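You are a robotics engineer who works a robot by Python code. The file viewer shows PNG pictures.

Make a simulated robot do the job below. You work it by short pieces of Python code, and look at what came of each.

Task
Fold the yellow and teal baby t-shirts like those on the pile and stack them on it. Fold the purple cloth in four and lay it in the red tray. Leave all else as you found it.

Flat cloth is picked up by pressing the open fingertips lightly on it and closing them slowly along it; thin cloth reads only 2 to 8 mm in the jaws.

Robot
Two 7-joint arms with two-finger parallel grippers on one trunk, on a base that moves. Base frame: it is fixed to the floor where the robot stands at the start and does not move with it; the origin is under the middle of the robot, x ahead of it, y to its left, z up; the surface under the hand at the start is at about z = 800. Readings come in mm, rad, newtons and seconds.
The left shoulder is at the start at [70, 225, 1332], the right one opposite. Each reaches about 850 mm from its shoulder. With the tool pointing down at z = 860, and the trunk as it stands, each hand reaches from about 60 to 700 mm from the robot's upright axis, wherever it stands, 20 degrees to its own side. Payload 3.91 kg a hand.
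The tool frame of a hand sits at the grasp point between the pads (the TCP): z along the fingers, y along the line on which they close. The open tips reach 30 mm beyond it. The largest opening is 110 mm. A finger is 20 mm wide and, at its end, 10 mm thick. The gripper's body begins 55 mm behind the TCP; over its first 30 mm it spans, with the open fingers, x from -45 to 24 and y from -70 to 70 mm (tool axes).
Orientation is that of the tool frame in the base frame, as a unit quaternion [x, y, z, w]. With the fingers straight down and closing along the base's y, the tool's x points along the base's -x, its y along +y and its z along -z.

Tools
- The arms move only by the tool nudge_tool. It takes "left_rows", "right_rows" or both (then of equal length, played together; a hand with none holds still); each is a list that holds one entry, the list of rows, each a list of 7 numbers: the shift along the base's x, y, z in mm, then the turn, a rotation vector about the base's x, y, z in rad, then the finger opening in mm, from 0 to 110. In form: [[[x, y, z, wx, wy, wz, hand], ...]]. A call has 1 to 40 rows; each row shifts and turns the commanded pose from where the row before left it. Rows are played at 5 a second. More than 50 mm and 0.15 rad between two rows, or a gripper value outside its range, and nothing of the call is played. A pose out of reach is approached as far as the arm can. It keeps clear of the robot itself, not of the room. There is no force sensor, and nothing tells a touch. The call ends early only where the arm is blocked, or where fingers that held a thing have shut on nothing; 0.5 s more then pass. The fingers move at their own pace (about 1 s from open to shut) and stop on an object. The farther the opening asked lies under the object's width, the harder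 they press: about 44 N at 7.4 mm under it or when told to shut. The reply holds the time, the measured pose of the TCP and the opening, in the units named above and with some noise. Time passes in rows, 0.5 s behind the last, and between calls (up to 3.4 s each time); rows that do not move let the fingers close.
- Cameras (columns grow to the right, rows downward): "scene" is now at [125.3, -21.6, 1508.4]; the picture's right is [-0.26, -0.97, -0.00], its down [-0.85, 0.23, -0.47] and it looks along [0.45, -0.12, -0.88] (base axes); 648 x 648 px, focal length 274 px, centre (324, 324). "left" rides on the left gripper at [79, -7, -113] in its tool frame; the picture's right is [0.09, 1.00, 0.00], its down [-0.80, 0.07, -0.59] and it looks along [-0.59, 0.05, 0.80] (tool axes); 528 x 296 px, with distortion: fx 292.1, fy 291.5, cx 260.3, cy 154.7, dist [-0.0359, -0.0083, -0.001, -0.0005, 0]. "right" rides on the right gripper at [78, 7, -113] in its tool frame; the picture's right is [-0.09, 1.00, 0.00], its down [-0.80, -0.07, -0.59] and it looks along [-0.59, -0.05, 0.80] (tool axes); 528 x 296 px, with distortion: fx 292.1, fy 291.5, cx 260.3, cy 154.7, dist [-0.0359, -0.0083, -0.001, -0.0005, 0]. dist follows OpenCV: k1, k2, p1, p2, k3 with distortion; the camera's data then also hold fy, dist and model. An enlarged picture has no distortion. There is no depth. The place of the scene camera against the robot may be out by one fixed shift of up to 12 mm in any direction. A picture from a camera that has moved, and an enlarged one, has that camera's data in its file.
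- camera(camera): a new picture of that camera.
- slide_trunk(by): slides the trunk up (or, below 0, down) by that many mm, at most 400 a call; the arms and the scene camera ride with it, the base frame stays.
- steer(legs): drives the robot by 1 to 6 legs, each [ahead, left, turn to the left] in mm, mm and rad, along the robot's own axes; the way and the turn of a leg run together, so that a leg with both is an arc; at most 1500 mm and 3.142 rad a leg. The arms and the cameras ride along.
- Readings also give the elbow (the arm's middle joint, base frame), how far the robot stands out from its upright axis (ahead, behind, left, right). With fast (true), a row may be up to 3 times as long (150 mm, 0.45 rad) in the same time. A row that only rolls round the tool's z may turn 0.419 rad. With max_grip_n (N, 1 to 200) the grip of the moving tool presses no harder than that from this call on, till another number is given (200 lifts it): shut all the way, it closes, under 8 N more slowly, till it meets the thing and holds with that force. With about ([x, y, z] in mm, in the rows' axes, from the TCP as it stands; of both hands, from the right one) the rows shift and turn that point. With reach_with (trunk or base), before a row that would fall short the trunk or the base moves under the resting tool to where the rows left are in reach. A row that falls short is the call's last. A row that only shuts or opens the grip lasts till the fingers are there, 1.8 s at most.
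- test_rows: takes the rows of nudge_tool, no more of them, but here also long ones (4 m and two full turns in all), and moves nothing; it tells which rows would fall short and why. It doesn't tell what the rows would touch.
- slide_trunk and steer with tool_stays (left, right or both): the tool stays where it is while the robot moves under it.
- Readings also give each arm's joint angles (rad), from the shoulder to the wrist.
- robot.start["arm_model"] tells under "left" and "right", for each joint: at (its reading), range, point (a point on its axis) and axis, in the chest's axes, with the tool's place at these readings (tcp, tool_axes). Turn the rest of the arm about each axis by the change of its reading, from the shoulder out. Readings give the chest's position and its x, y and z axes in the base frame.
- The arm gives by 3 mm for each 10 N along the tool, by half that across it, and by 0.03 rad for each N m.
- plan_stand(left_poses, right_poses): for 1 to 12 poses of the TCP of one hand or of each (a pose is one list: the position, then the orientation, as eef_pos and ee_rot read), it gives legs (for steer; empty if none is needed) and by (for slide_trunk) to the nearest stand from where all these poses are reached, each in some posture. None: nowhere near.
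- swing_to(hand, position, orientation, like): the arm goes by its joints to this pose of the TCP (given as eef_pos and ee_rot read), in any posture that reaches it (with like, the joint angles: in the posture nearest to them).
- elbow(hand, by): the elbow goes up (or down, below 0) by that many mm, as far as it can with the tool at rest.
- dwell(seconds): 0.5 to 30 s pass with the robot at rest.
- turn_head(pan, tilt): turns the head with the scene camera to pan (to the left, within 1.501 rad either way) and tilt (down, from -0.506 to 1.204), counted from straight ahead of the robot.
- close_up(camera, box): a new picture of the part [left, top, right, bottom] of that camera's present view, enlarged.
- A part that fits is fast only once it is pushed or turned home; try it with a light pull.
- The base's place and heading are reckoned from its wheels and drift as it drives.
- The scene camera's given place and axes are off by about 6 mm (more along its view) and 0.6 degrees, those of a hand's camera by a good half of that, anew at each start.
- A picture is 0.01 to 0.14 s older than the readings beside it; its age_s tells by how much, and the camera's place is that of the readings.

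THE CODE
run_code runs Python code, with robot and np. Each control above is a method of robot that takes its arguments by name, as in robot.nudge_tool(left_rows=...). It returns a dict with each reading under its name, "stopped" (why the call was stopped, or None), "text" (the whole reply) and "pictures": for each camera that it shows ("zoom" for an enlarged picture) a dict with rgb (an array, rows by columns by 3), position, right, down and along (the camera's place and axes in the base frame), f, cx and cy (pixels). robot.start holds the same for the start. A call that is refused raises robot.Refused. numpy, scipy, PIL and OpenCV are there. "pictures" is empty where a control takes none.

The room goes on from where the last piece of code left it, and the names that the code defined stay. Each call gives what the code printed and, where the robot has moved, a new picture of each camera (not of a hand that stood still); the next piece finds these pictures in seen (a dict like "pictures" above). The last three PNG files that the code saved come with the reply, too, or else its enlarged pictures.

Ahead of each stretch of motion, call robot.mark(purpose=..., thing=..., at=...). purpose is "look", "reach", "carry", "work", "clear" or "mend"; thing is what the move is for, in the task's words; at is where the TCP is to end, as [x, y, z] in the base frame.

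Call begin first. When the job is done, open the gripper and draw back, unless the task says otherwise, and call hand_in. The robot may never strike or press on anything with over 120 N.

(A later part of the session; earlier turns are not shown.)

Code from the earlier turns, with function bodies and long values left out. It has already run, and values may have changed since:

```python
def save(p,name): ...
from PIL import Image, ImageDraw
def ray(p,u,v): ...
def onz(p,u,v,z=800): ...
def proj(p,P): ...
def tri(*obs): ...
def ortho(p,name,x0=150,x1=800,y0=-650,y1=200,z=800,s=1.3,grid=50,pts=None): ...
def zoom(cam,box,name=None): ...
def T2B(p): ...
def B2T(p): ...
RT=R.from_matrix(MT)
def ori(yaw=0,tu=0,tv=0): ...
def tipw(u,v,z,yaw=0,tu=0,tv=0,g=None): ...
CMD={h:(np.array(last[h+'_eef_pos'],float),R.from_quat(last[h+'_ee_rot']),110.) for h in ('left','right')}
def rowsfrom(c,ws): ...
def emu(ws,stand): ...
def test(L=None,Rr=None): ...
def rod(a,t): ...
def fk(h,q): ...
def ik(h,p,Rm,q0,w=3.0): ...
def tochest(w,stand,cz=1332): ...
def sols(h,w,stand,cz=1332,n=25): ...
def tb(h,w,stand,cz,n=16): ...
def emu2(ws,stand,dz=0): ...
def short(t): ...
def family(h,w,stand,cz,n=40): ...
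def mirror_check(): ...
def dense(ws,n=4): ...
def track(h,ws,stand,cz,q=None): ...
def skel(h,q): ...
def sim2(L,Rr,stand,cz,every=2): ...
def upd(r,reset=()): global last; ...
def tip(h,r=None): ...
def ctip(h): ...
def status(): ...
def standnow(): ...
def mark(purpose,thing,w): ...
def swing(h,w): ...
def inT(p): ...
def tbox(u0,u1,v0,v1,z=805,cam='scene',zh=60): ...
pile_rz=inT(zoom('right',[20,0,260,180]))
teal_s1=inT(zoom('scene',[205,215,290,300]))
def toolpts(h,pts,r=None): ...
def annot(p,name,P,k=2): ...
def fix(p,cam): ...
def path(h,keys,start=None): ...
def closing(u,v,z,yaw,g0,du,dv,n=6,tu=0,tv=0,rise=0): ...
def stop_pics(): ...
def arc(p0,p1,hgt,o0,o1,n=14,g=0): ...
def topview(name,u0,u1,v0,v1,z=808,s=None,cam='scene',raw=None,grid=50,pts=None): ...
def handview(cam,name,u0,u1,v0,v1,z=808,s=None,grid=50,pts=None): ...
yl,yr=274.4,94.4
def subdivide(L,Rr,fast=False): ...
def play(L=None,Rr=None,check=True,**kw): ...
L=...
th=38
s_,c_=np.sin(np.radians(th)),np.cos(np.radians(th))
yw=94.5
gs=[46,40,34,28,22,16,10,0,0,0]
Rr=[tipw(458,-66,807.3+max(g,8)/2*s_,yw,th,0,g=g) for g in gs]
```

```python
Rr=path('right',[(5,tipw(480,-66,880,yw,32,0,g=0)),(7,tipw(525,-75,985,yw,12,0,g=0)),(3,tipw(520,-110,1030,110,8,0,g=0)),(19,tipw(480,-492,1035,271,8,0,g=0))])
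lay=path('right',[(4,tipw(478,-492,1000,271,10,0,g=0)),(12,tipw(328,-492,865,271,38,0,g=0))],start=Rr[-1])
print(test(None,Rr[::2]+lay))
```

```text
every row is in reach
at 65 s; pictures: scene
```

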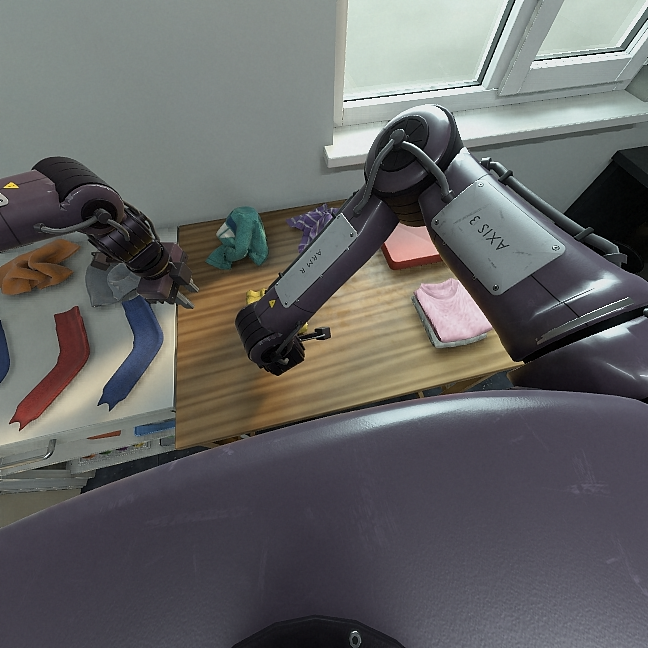

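```python
pile_before=fix(zoom('scene',[400,265,510,375]),'scene')
mark('carry','yellow baby t-shirt',lay[-1])
play(None,Rr[:29]);status()
zoom('scene',[340,200,520,380],'a.png')
```

```text
left tip [540.3 107.6 904.2] cmd [540. 110. 905.] gap 30.3 q [1.76, 0.68, -2.0, 1.62, -1.12, 0.1, 0.6] rot err 0.004
right tip [ 486.1 -441.1 1034.7] cmd [ 485.7 -440.  1034.8] gap 4.8 q [2.43, 1.1, -2.4, 1.82, -1.34, 0.25, -1.8] rot err 0.004
base [-12.6, -64.2, -0.15] chest [-3.3, -70.4, 1246.3] t 75.5
at 76 s; pictures: scene, right, a.png
```

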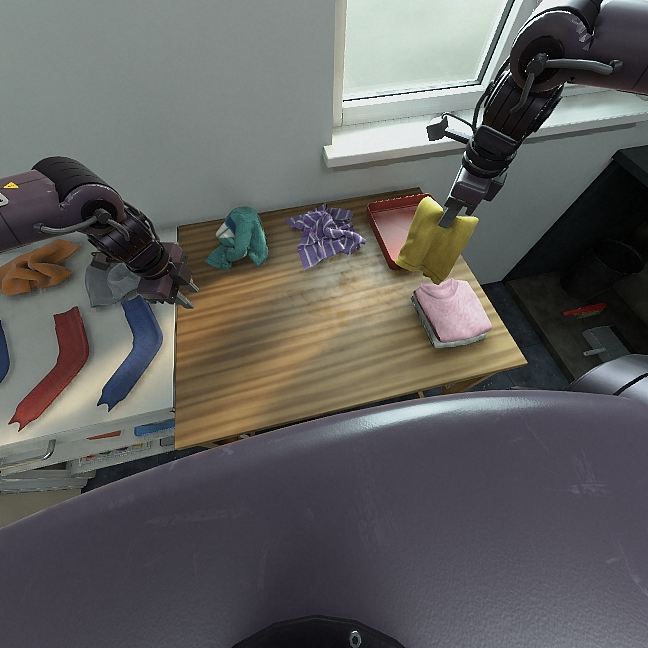

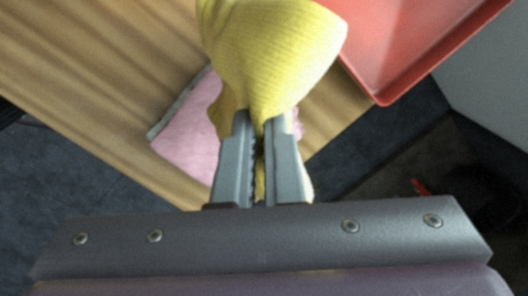

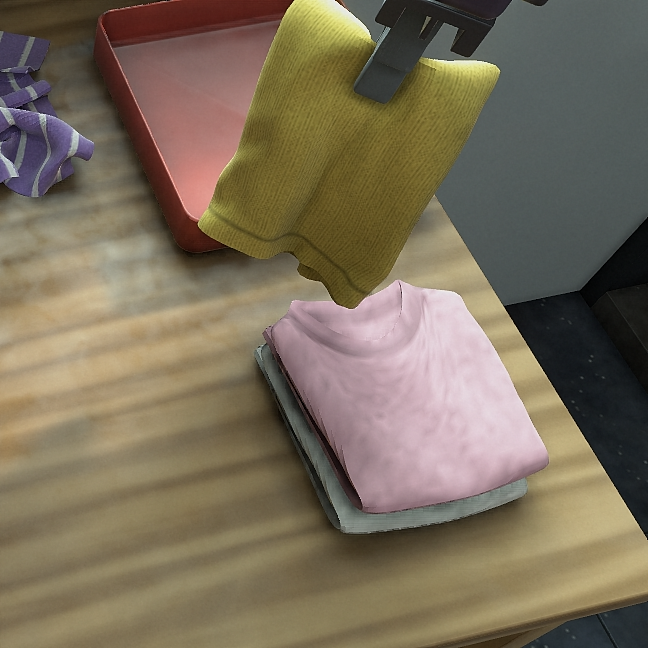

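```python
ortho(pile_before,'a.png',260,520,-600,-380,850,3,grid=25)
zs=fix(zoom('scene',[340,200,520,380]),'scene')
# intersect rays with the vertical plane of the hanging packet
o=CMD['right'];c=tip('right');n=(RT.inv()*o[1]).apply([0,1,0]);n[2]=0;n/=np.linalg.norm(n);print(n)
for u,v in [(199,225),(355,307),(498,68),(300,5),(300,268)]:
    a,d=ray(zs,u,v);X=a+d*((c-a)@n)/(d@n);print(X,(X-c)@np.cross([0,0,1],n))
```

```text
[ 0.7 -0.7  0. ]
[ 534.1 -387.1  876.3] 72.28827596552534
[ 453.2 -478.   852.1] -49.46011587171111
[ 454.9 -476.2 1060.5] -46.971245135770765
[ 525.7 -396.6 1061.8] 59.53811945100641
[ 483.8 -443.7  870.2] -3.5235618376482334
at 77 s; pictures: a.png
```

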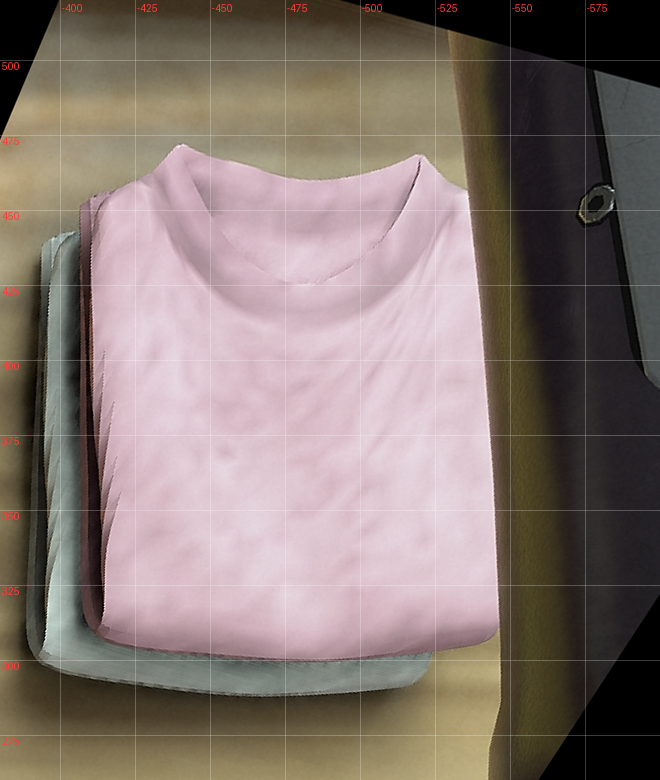

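```python
zr=fix(zoom('right',[120,50,300,200],'a.png'),'right')
p1=dict(pile_rz);p1['position']=p1['position']-3.4*p1['down'];save(p1,'b.png')
```

```text
at 77 s; pictures: a.png, b.png
```

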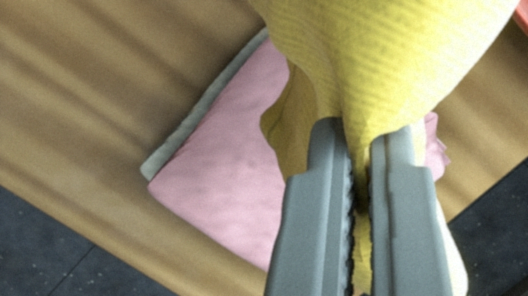

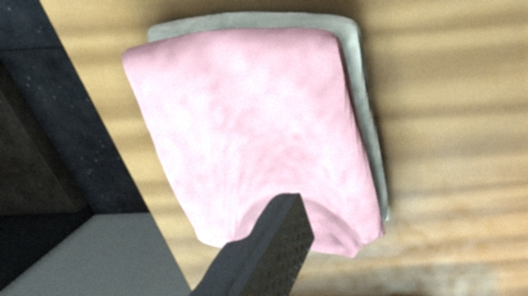

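```python
X,e=tri((zr,148,187),(p1,336,35));print('pink NL',X,e)
print('grey NL',tri((zr,141,170),(p1,356,20)))
for z in (835,845): print(z,[onz(p1,u,v,z) for u,v in [(336,35),(124,52),(200,242),(384,232),(354,257),(230,28)]])
```

```text
pink NL [ 313.6 -426.5  833.8] [0.5, 0.5]
grey NL (array([ 309.5, -417.5,  812.9]), [1.1, 1.1])
835 [array([ 313.4, -425.6,  835. ]), array([ 310.6, -559.4,  835. ]), array([ 453.8, -574.1,  835. ]), array([ 458.4, -424.3,  835. ]), array([ 480.5, -453.9,  835. ]), array([ 303.6, -488.5,  835. ])]
845 [array([ 311.8, -423. ,  845. ]), array([ 309. , -552.3,  845. ]), array([ 447.5, -566.6,  845. ]), array([ 451.9, -421.7,  845. ]), array([ 473.3, -450.3,  845. ]), array([ 302.3, -483.7,  845. ])]
at 77 s; pictures: none, as the robot has not moved
```

```python
Rr=path('right',[(6,tipw(492,-491,1020,271,8,0,g=0)),(3,tipw(478,-491,998,271,10,0,g=0)),(6,tipw(405,-491,932,271,24,0,g=0)),(7,tipw(330,-491,858,271,38,0,g=0))])
play(None,Rr);status()
zoom('scene',[400,265,510,375],'a.png')
```

```text
left tip [540.1 107.5 904.1] cmd [540. 110. 905.] gap 30.3 q [1.76, 0.68, -2.0, 1.62, -1.12, 0.1, 0.6] rot err 0.004
right tip [ 330.7 -492.6  858.3] cmd [ 330. -491.  858.] gap 4.4 q [-0.53, 2.16, -0.94, 2.26, 0.66, -0.36, -3.02] rot err 0.006
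base [-12.6, -64.2, -0.15] chest [-4.0, -70.3, 1247.2] t 82.7
at 83 s; pictures: scene, right, a.png
```

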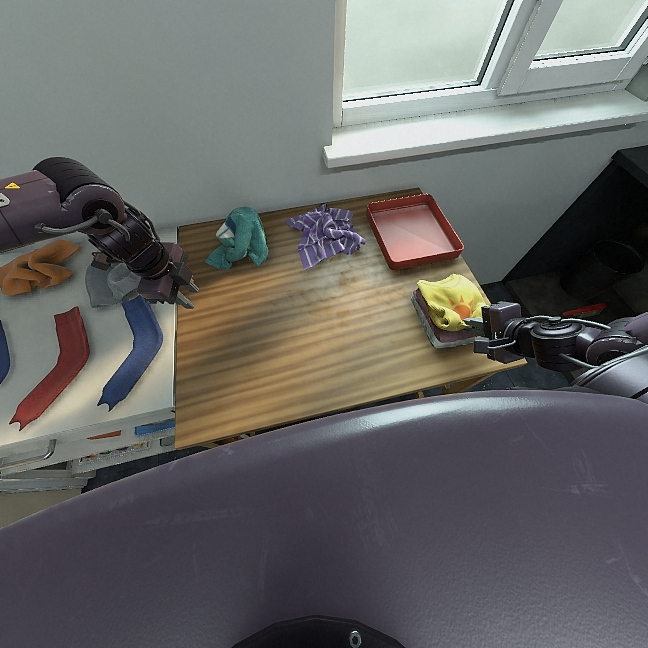

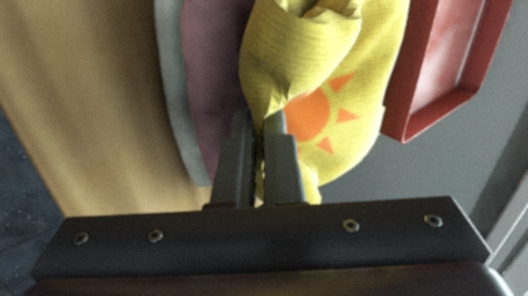

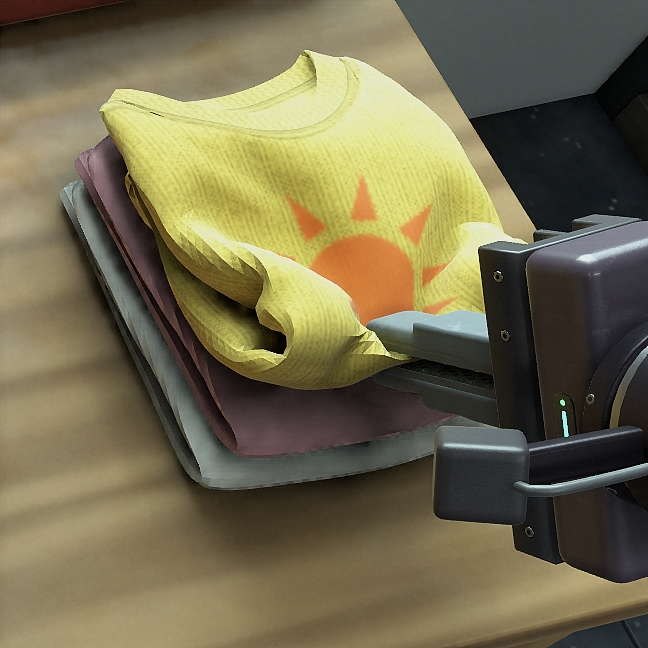

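```python
topview('a.png',260,520,-600,-380,z=860,grid=25)
zoom('right',[130,0,430,210],'b.png')
```

```text
at 83 s; pictures: a.png, b.png
```

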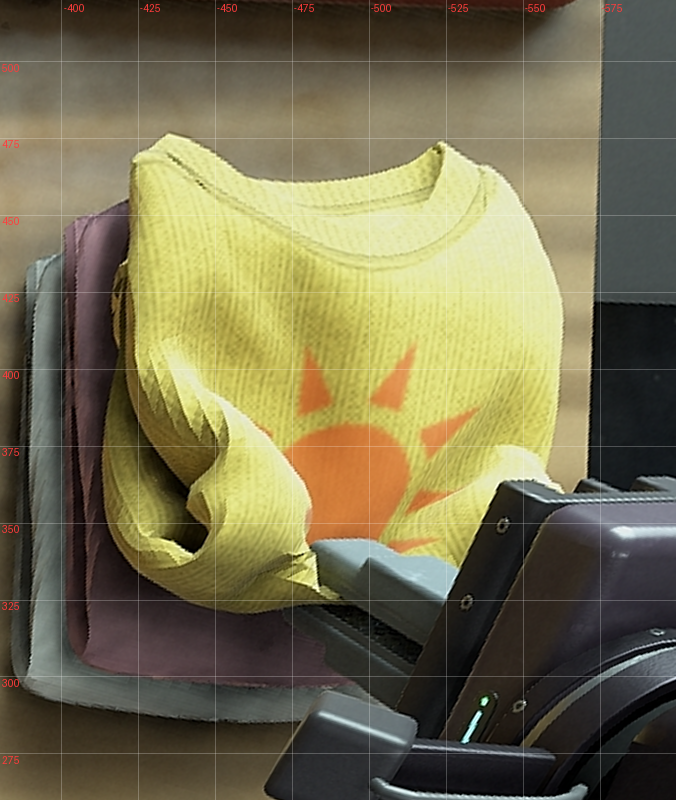

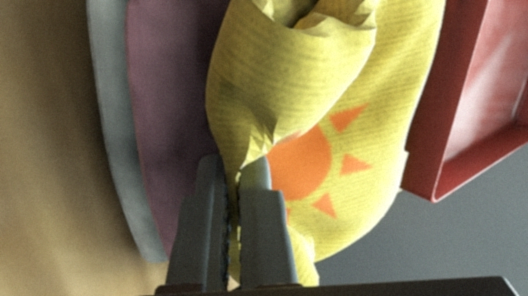

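```python
Rr=path('right',[(6,tipw(316,-490,855,271,58,0,g=0))])
print(test(None,Rr))
```

```text
right hand would fall short: row 3, 4, 5, 6 (row 3: joint 1, 7 at its end (1 is at the shoulder); short by 6.0 mm and 0.052 rad; another posture of the arm reaches the last pose; with reach_with the robot looks for a place from which the rows are in reach)
at 83 s; pictures: scene
```

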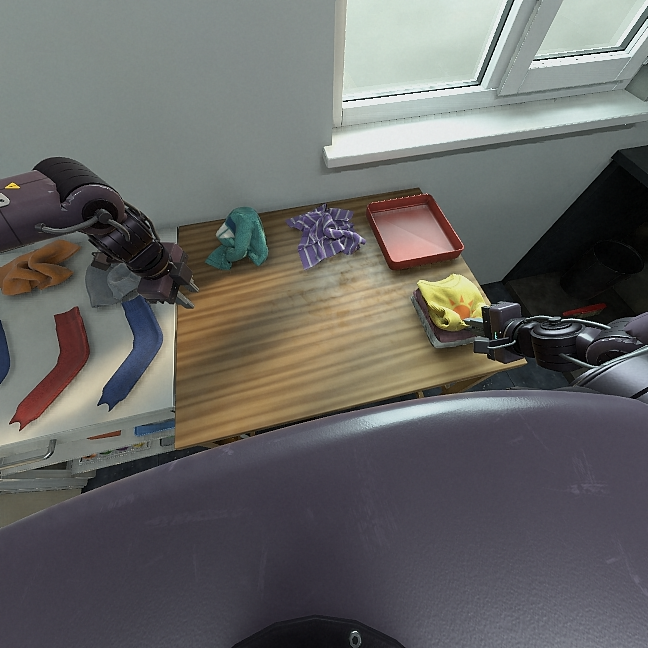

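```python
for tu,tv,yaw in [(38,0,271),(44,0,271),(50,0,271),(50,-8,268),(50,8,268),(55,0,262),(55,-10,265)]:
    print(tu,tv,yaw,short(test(None,path('right',[(6,tipw(316,-490,855,yaw,tu,tv,g=0))]))))
```

```text
38 0 271 every row is in reach
44 0 271 every row is in reach
50 0 271 right hand would fall short: row 4, 5 (row 4: joint 1, 7 at its end (1 is at the shoulder); short by 5.0 mm and 0.035 rad
50 -8 268 right hand would fall short: row 4, 5 (row 4: joint 1, 7 at its end (1 is at the shoulder); short by 7.0 mm and 0.052 rad
50 8 268 every row is in reach
55 0 262 right hand would fall short: row 4, 5 (row 4: joint 1, 7 at its end (1 is at the shoulder); short by 5.0 mm and 0.052 rad
55 -10 265 right hand would fall short: row 3, 4, 5, 6 (row 3: joint 1, 7 at its end (1 is at the shoulder); short by 5.0 mm and 0.052 rad
at 83 s; pictures: scene
```

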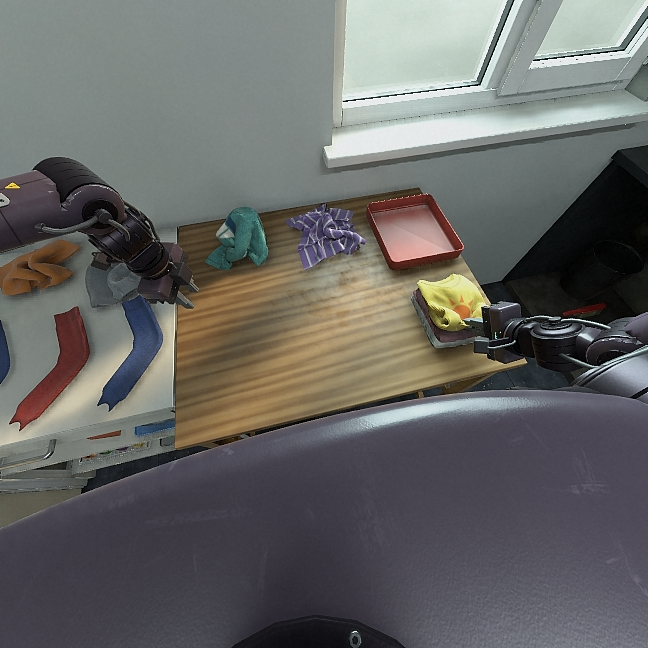

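```python
Rr=path('right',[(5,tipw(316,-490,855,271,44,0,g=0))])
Rr+=path('right',[(4,tipw(322,-490,864,271,44,0,g=32)),(5,tipw(282,-490,868,268,40,0,g=36)),(4,tipw(275,-470,930,255,25,0,g=40))],start=Rr[-1])
mark('clear','yellow baby t-shirt',Rr[-1])
play(None,Rr);status()
zoom('scene',[400,265,510,375],'a.png')
```

```text
NOT PLAYED: right hand would fall short: row 18 (row 18: joint 2, 4 at its end (1 is at the shoulder); short by 12.0 mm and 0.087 rad; another posture of the arm reaches the last pose; with reach_with the robot looks for a place from which the rows are in reach)
Traceback (most recent call last):
  File "code49", line 5, in <module>
    play(None,Rr);status()
    ~~~~^^^^^^^^^
  File "code31", line 25, in play
    if 'every row is in reach' not in t: print('NOT PLAYED:',t);raise RuntimeError('reach')
                                                                ^^^^^^^^^^^^^^^^^^^^^^^^^^^
RuntimeError: reach
at 83 s; pictures: scene
```

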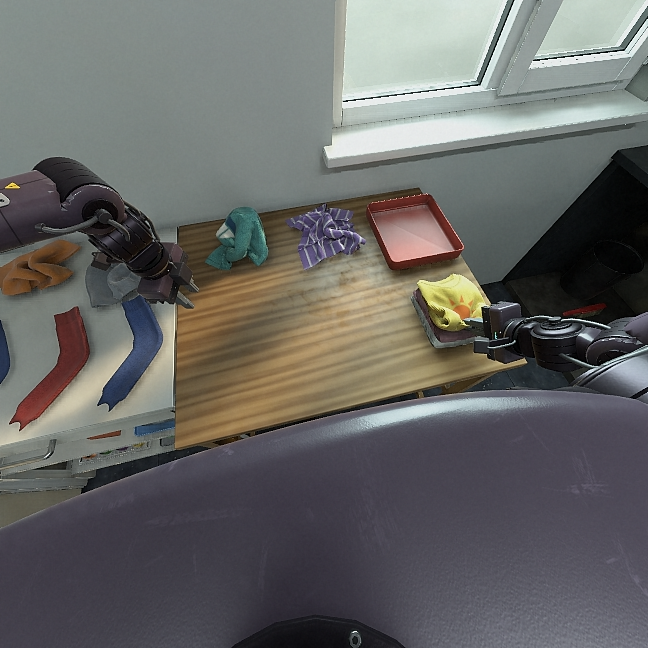

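```python
Rr=path('right',[(5,tipw(316,-490,855,271,44,0,g=0))])
Rr+=path('right',[(4,tipw(322,-490,864,271,44,0,g=32)),(5,tipw(282,-490,868,268,40,0,g=36)),(2,tipw(278,-490,895,262,33,0,g=40))],start=Rr[-1])
mark('clear','yellow baby t-shirt',Rr[-1])
play(None,Rr);status()
zoom('scene',[400,265,510,375],'a.png')
```

```text
left tip [539.9 108.  904.3] cmd [540. 110. 905.] gap 30.3 q [1.76, 0.68, -2.0, 1.62, -1.12, 0.1, 0.6] rot err 0.005
right tip [ 279.7 -490.8  895.2] cmd [ 278. -490.  895.] gap 39.6 q [-0.83, 2.53, -1.05, 2.4, 1.02, -0.32, -2.74] rot err 0.014
base [-12.6, -64.2, -0.15] chest [-4.2, -69.5, 1247.2] t 86.8
at 87 s; pictures: scene, right, a.png
```

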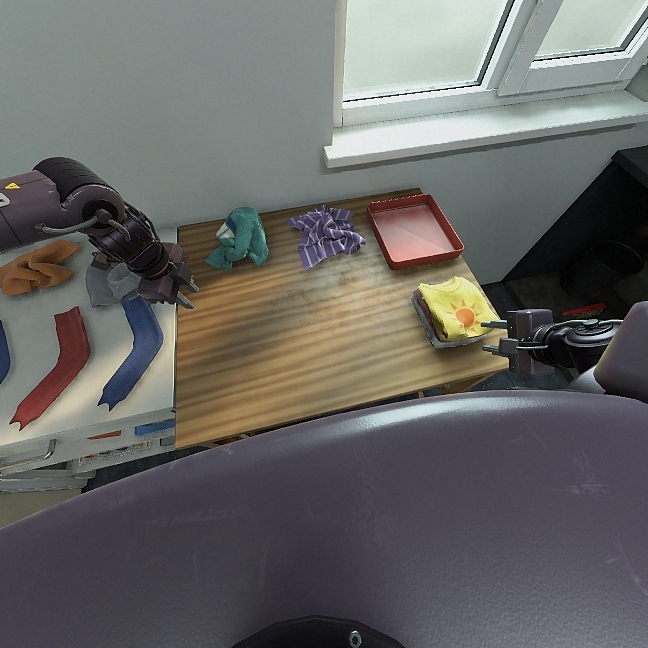

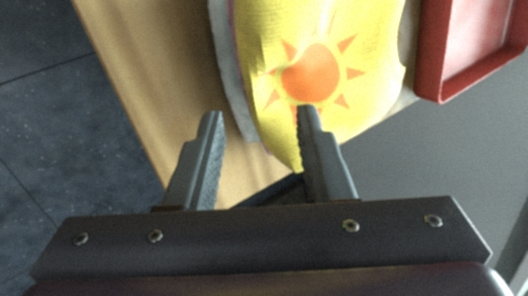

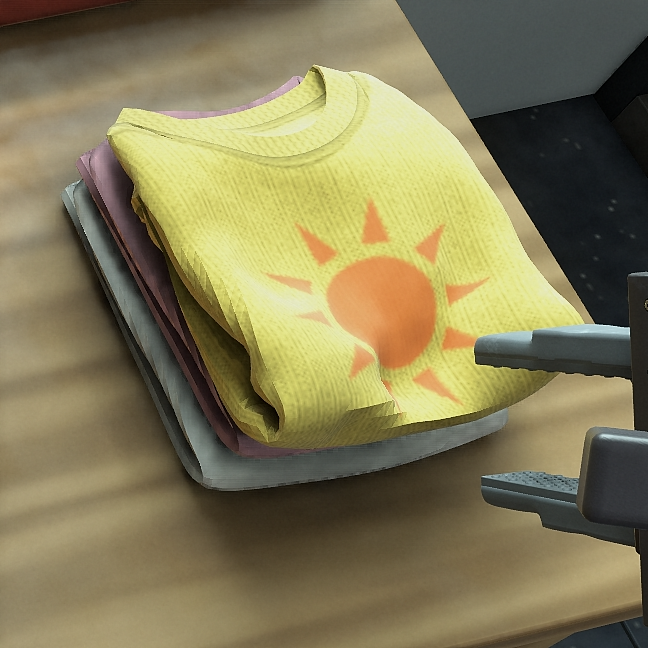

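```python
zt=fix(zoom('scene',[200,200,275,275],'a.png'),'scene')
save(teal_s1,'b.png')
ztl=fix(zoom('left',[380,0,528,210],'c.png'),'left')
```

```text
at 87 s; pictures: a.png, b.png, c.png
```

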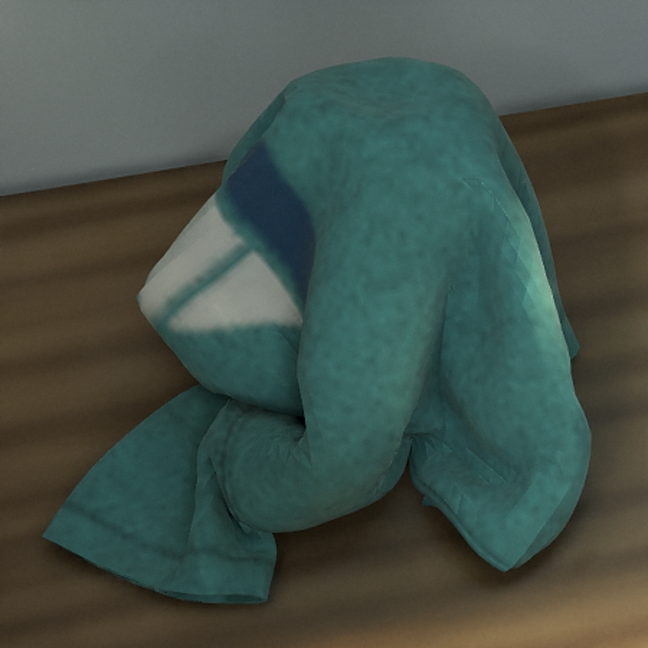

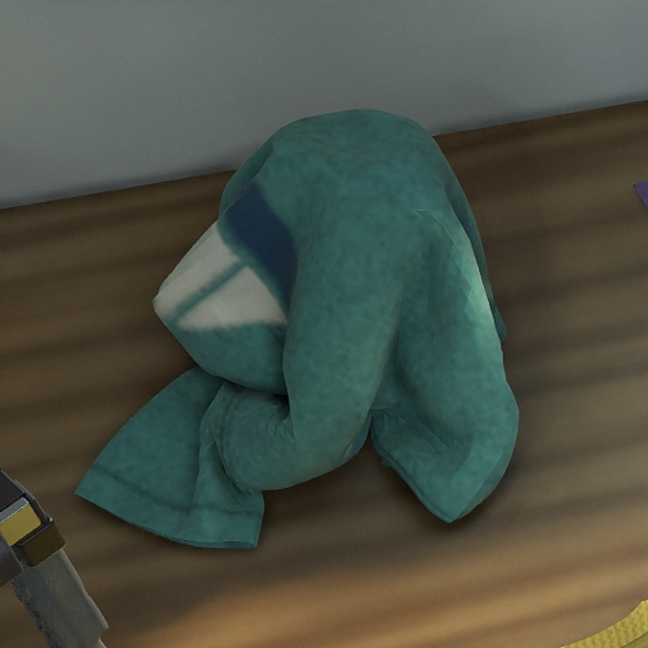

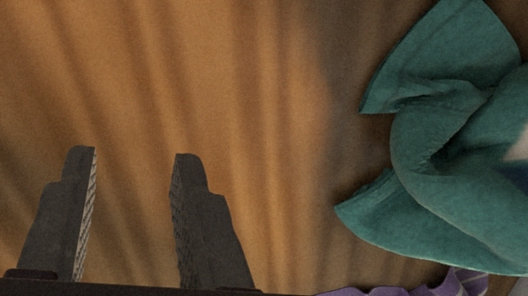

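```python
t1=dict(teal_s1);t1['position']=t1['position']+[4,3.5,0]
print('hem corner',tri((zt,510,571),(ztl,335,208)),tri((zt,510,571),(ztl,335,208),(t1,452,522)))
print('cuff low',tri((zt,268,601),(ztl,360,112)))
print('seam end',tri((zt,422,503),(ztl,386,168)))
print('far tip',onz(zt,577,355,805),'cuff up',onz(zt,42,537,805))
print('top',tri((zt,380,58),(t1,355,110)))
ortho(ztl,'a.png',640,900,-120,120,810,3,grid=25)
```

```text
hem corner (array([682.1, -44.4, 805.1]), [2.2, 2.2]) (array([681.4, -44. , 805.1]), [1.7, 2.8, 1.2])
cuff low (array([697. ,  36. , 798.3]), [2.3, 2.3])
seam end (array([722.4, -19.8, 801.4]), [1.9, 1.9])
far tip [769.3 -82.3 805. ] cuff up [735.5 105.  805. ]
top (array([825.6, -44.4, 893.2]), [1.2, 1.2])
at 87 s; pictures: a.png
```

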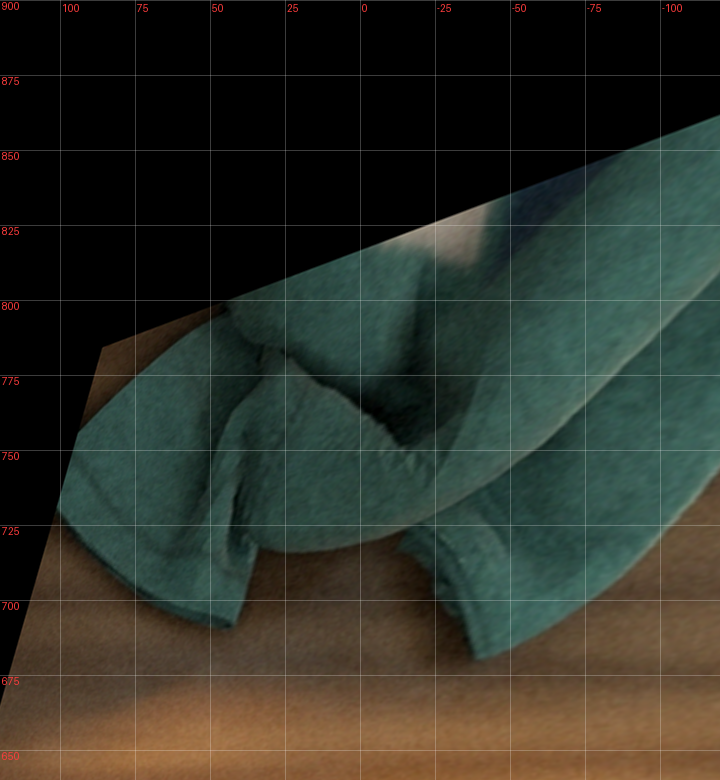

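```python
Rr=path('right',[(4,tipw(310,-470,945,250,20,0,g=44)),(6,tipw(440,-370,980,200,15,0,g=44)),(10,tipw(620,-90,880,95,30,0,g=44))])
print(short(test(None,Rr)))
print(short(test(None,Rr[:10])))
print(track('right',[Rr[-1]]*3,standnow(),1247)[-1])
```

```text
every row is in reach
every row is in reach
(array([ 1.5,  0.2, -1.9,  1.4, -1. , -0.4,  1. ]), np.float64(0.003050248072209695))
at 87 s; pictures: scene
```

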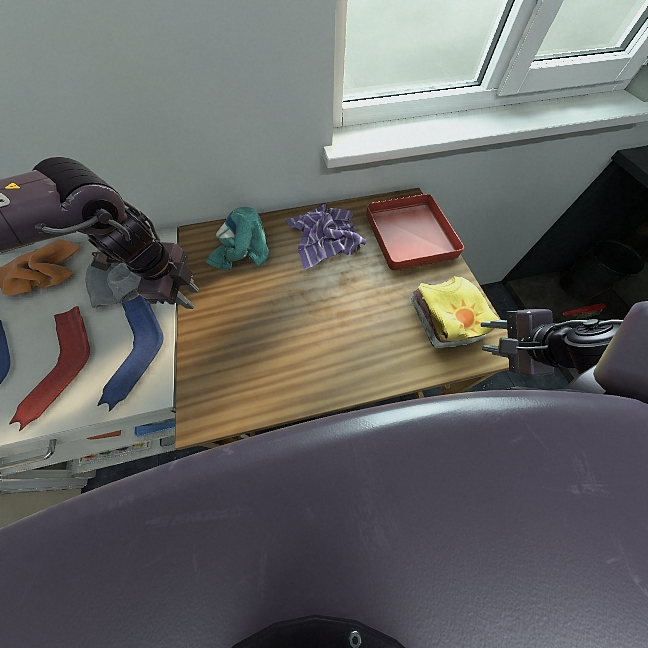

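```python
Rr=path('right',[(4,tipw(310,-470,945,250,20,0,g=44)),(6,tipw(440,-370,980,200,15,0,g=44)),(11,tipw(655,-65,860,95,30,0,g=40))])
mark('reach','teal baby t-shirt',Rr[-1])
play(None,Rr);status()
zr=fix(zoom('right',[0,0,380,213],'a.png'),'right')
```

```text
NOT PLAYED: right hand would fall short: row 20, 21, 22, 23, 24, 25, 26, 27, 28, 29, 30, 32 (row 20: joint 1, 2 at its end (1 is at the shoulder); short by 10.0 mm and 0.035 rad; another posture of the arm reaches the last pose; with reach_with the robot looks for a place from which the rows are in reach)
Traceback (most recent call last):
  File "code54", line 4, in <module>
    play(None,Rr);status()
    ~~~~^^^^^^^^^
  File "code31", line 25, in play
    if 'every row is in reach' not in t: print('NOT PLAYED:',t);raise RuntimeError('reach')
                                                                ^^^^^^^^^^^^^^^^^^^^^^^^^^^
RuntimeError: reach
at 87 s; pictures: scene
```

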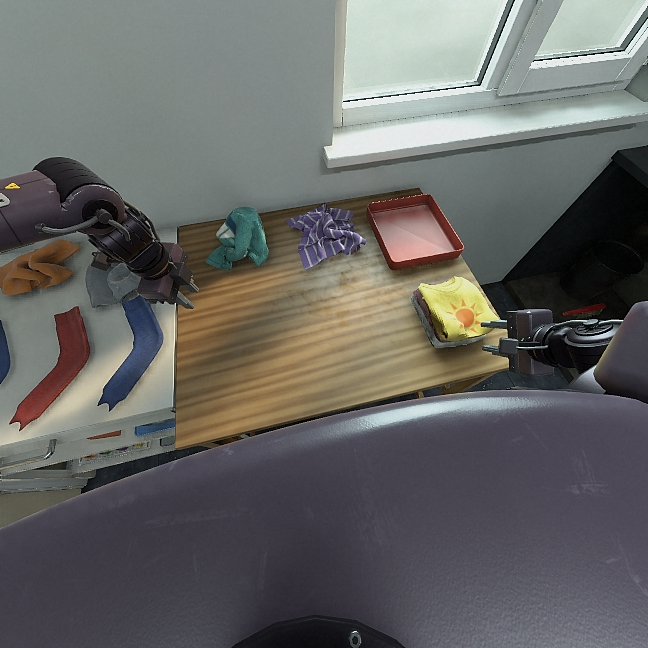

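```python
w=tipw(625,-85,915,95,30,0,g=40)
mark('reach','teal baby t-shirt',w)
play(None,path('right',[(4,tipw(310,-470,945,245,20,0,g=40)),(6,tipw(420,-330,990,200,15,0,g=40))]))
swing('right',w);status()
zr=fix(zoom('right',[0,0,380,213],'a.png'),'right')
```

```text
left tip [540.2 109.1 904. ] cmd [540. 110. 905.] gap 30.3 q [1.76, 0.68, -2.0, 1.62, -1.12, 0.1, 0.6] rot err 0.005
right tip [624.6 -85.1 915.3] cmd [625. -85. 915.] gap 39.6 q [1.62, 0.21, -1.87, 1.4, -1.09, -0.39, 1.06] rot err 0.006
base [-12.6, -64.2, -0.15] chest [-2.1, -68.3, 1246.7] t 94.7
at 95 s; pictures: scene, right, a.png
```

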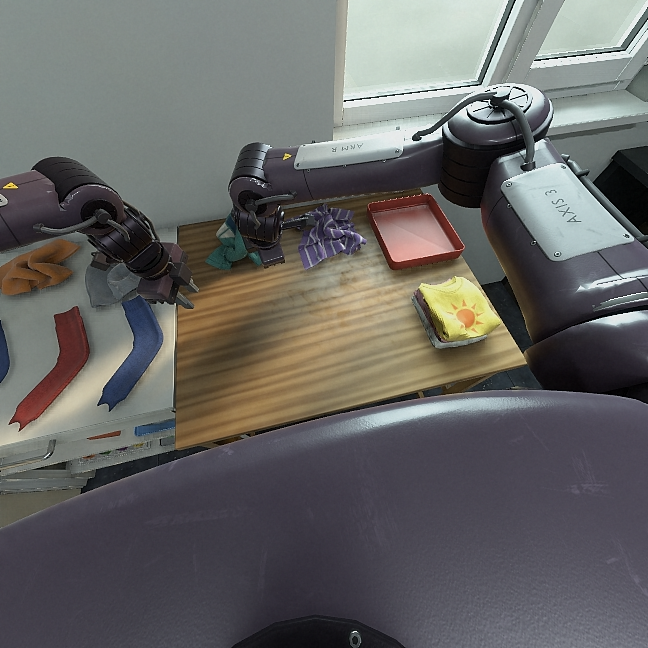

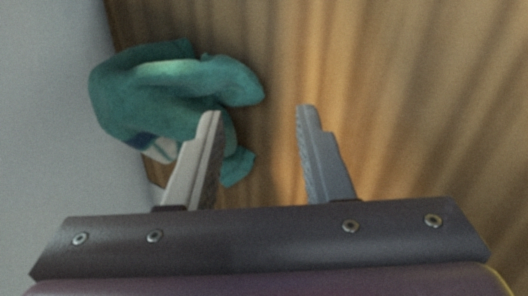

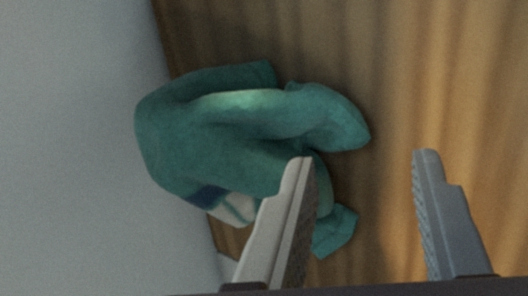

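```python
def enh(p,name,gamma=0.7,k=1.0):
    a=p['rgb'].astype(float)/255;lo,hi=np.percentile(a,[1,99.5]);a=np.clip((a-lo)/(hi-lo),0,1)**gamma
    I=Image.fromarray((a*255).astype('uint8'))
    if k!=1: I=I.resize((int(I.width*k),int(I.height*k)),Image.BICUBIC)
    I.save(name)
def zavg(cam,box,n=4):
    ps=[zoom(cam,box) for i in range(n)];p=dict(ps[0]);p['rgb']=np.mean([q['rgb'] for q in ps],0).astype('uint8');return fix(p,cam)
zr=zavg('right',[120,25,290,121]);enh(zr,'a.png',k=1.8)
enh(zt,'b.png',k=1.4)
zl2=zavg('left',[410,80,528,200]);enh(zl2,'c.png',k=1.8)
```

```text
at 95 s; pictures: a.png, b.png, c.png
```

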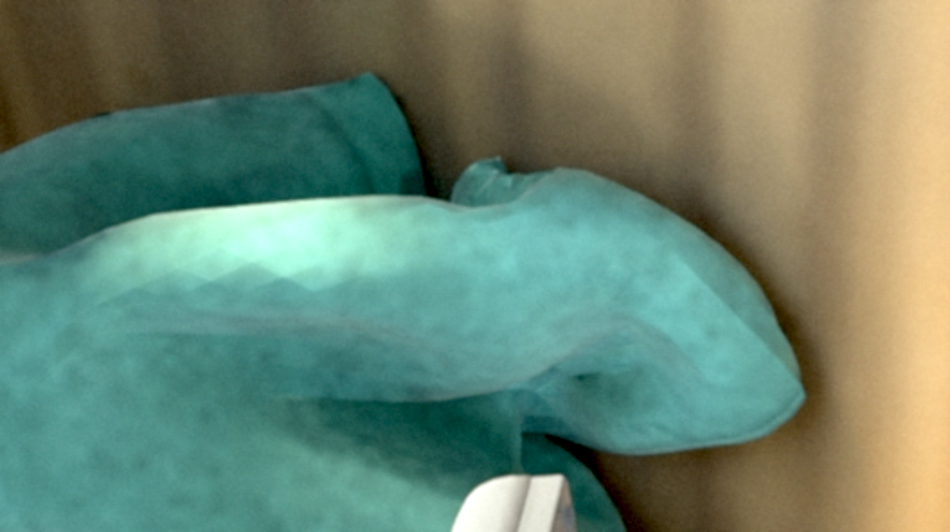

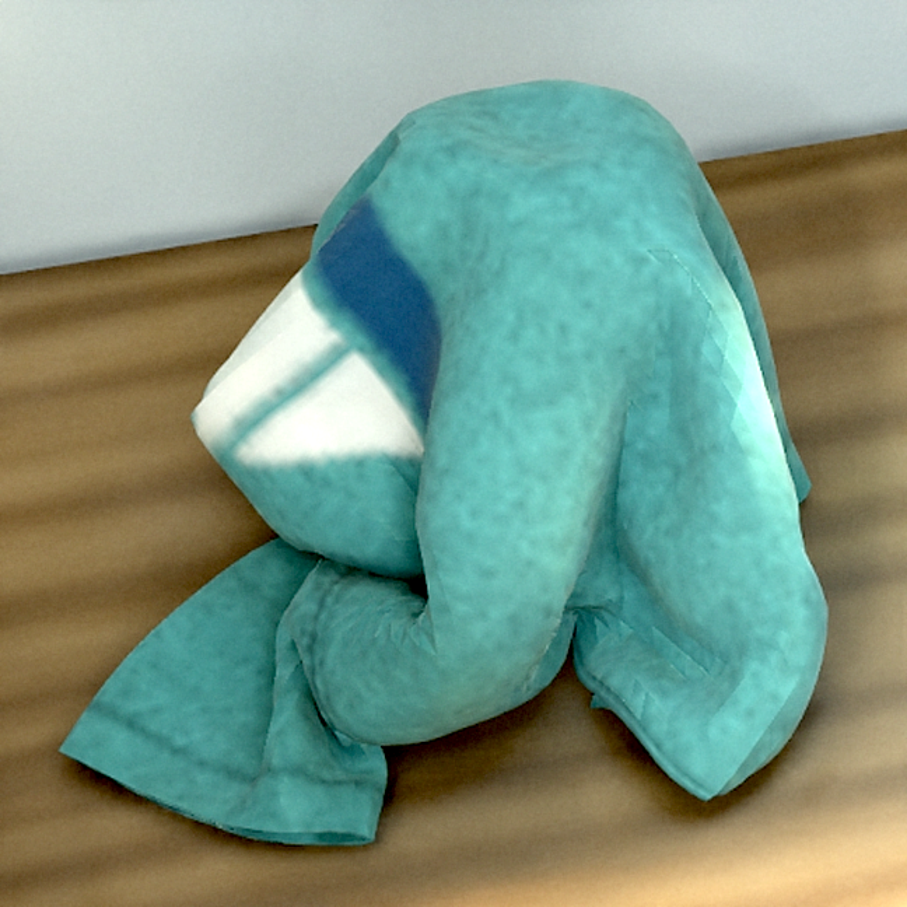

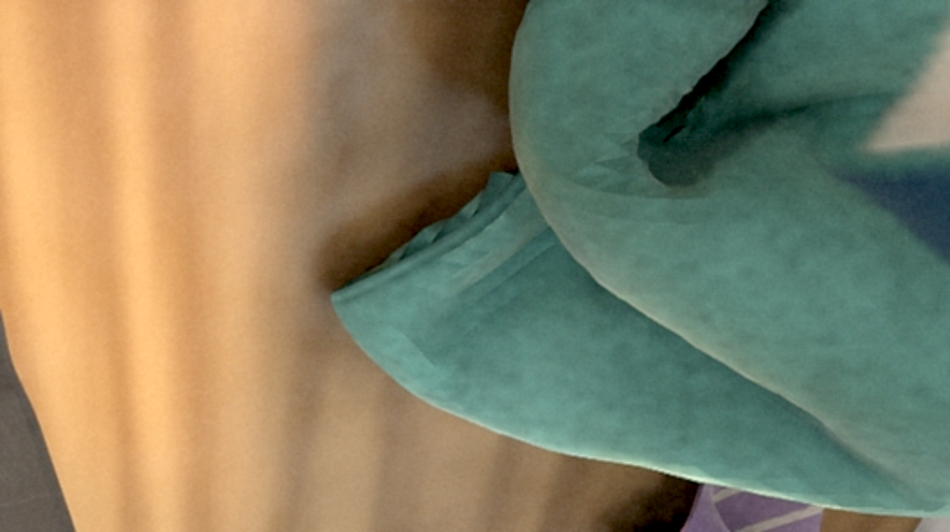

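```python
print(tri((zt,510,571),(zr,805/1.8,397/1.8)), tri((zt,577,355),(zr,372/1.8,73/1.8)))
th=32;s_=np.sin(np.radians(th))
Rr=path('right',[(5,tipw(680,-50,835,92,th,0,g=50)),(3,tipw(700,-49,806.5+25*s_,92,th,0,g=50))])
Rr+=[tipw(702,-49,806.5+max(g,6)/2*s_,92,th,0,g=g) for g in [42,34,26,18,10,0,0,0]]
mark('reach','teal baby t-shirt',Rr[-1])
play(None,Rr);status()
```

```text
(array([681.7, -43. , 805.1]), [2.2, 2.2]) (array([787.9, -81.8, 791. ]), [2.9, 2.9])
left tip [540.2 109.3 903.8] cmd [540. 110. 905.] gap 30.3 q [1.76, 0.68, -2.0, 1.62, -1.12, 0.11, 0.6] rot err 0.004
right tip [702.8 -49.  808.8] cmd [702.  -49.  808.1] gap 4.1 q [1.35, -0.13, -1.96, 0.66, -0.79, -0.29, 0.8] rot err 0.004
base [-12.6, -64.2, -0.15] chest [-2.2, -67.8, 1246.7] t 98.0
at 98 s; pictures: scene, right
```

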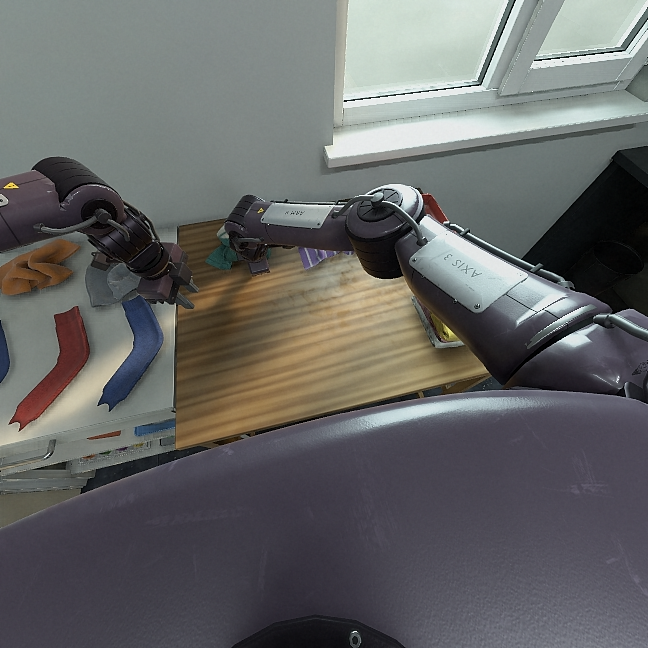

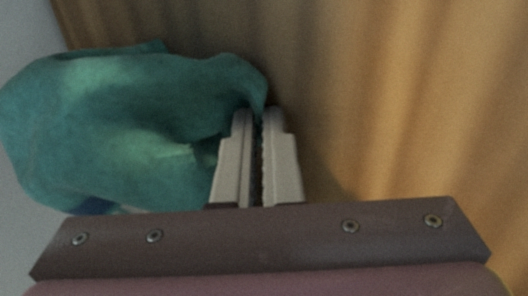

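```python
Rr=path('right',[(5,tipw(680,-55,900,92,28,0,g=0)),(9,tipw(600,-110,1130,92,25,10,g=0))])
mark('work','teal baby t-shirt',Rr[-1])
play(None,Rr);status()
zt=fix(zoom('scene',[170,130,350,310]),'scene');enh(zt,'a.png',0.8,1.3)
```

```text
left tip [540.3 109.  903.7] cmd [540. 110. 905.] gap 30.3 q [1.76, 0.68, -2.0, 1.62, -1.12, 0.11, 0.6] rot err 0.002
right tip [ 600.1 -110.3 1130.8] cmd [ 600. -110. 1130.] gap 4.1 q [2.09, 0.43, -1.8, 1.58, -1.22, 0.14, 1.17] rot err 0.006
base [-12.6, -64.2, -0.15] chest [-2.4, -68.7, 1247.4] t 101.3
at 102 s; pictures: scene, right, a.png
```

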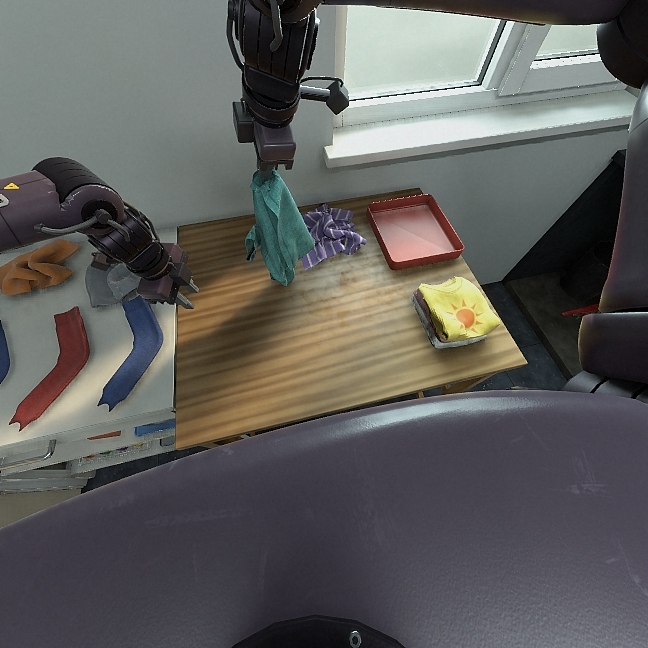

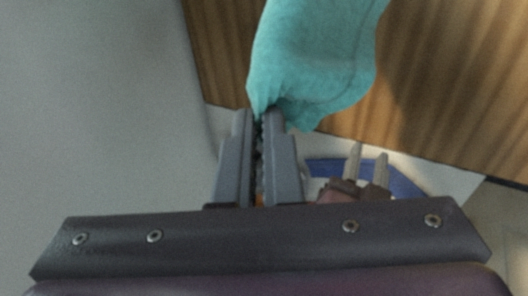

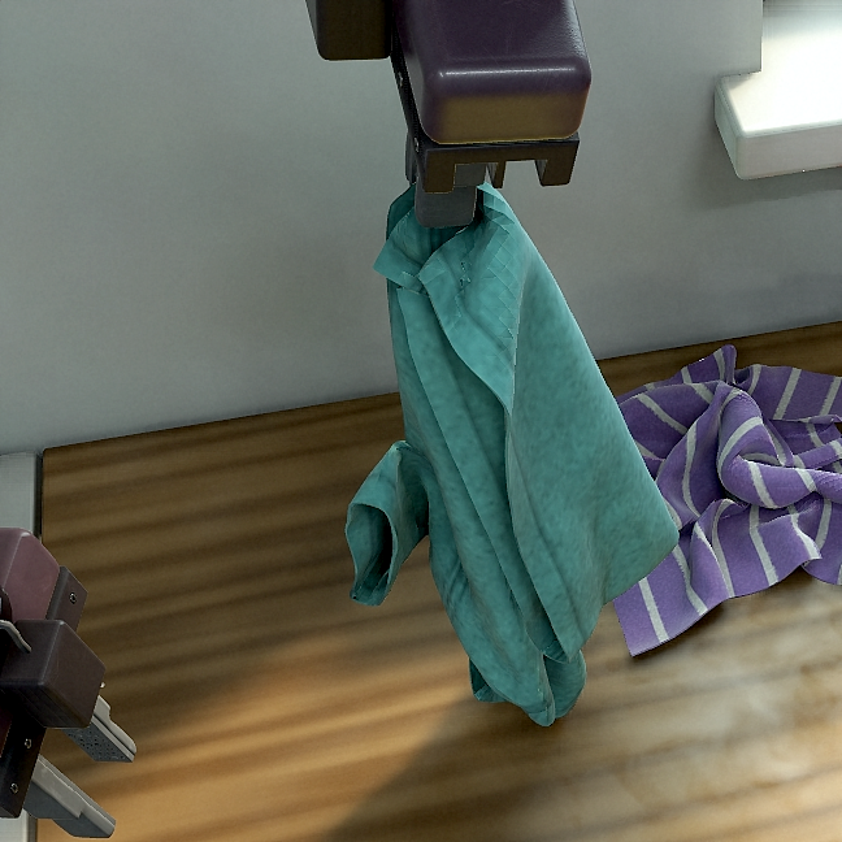

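```python
z1=zavg('scene',[255,240,310,295]);enh(z1,'a.png',0.8,1.3)
z2=zavg('scene',[240,160,305,225]);enh(z2,'b.png',0.8,1.3)
pl=zavg('left',[0,0,528,296]);enh(pl,'c.png',0.7,1.8)
```

```text
at 104 s; pictures: a.png, b.png, c.png
```

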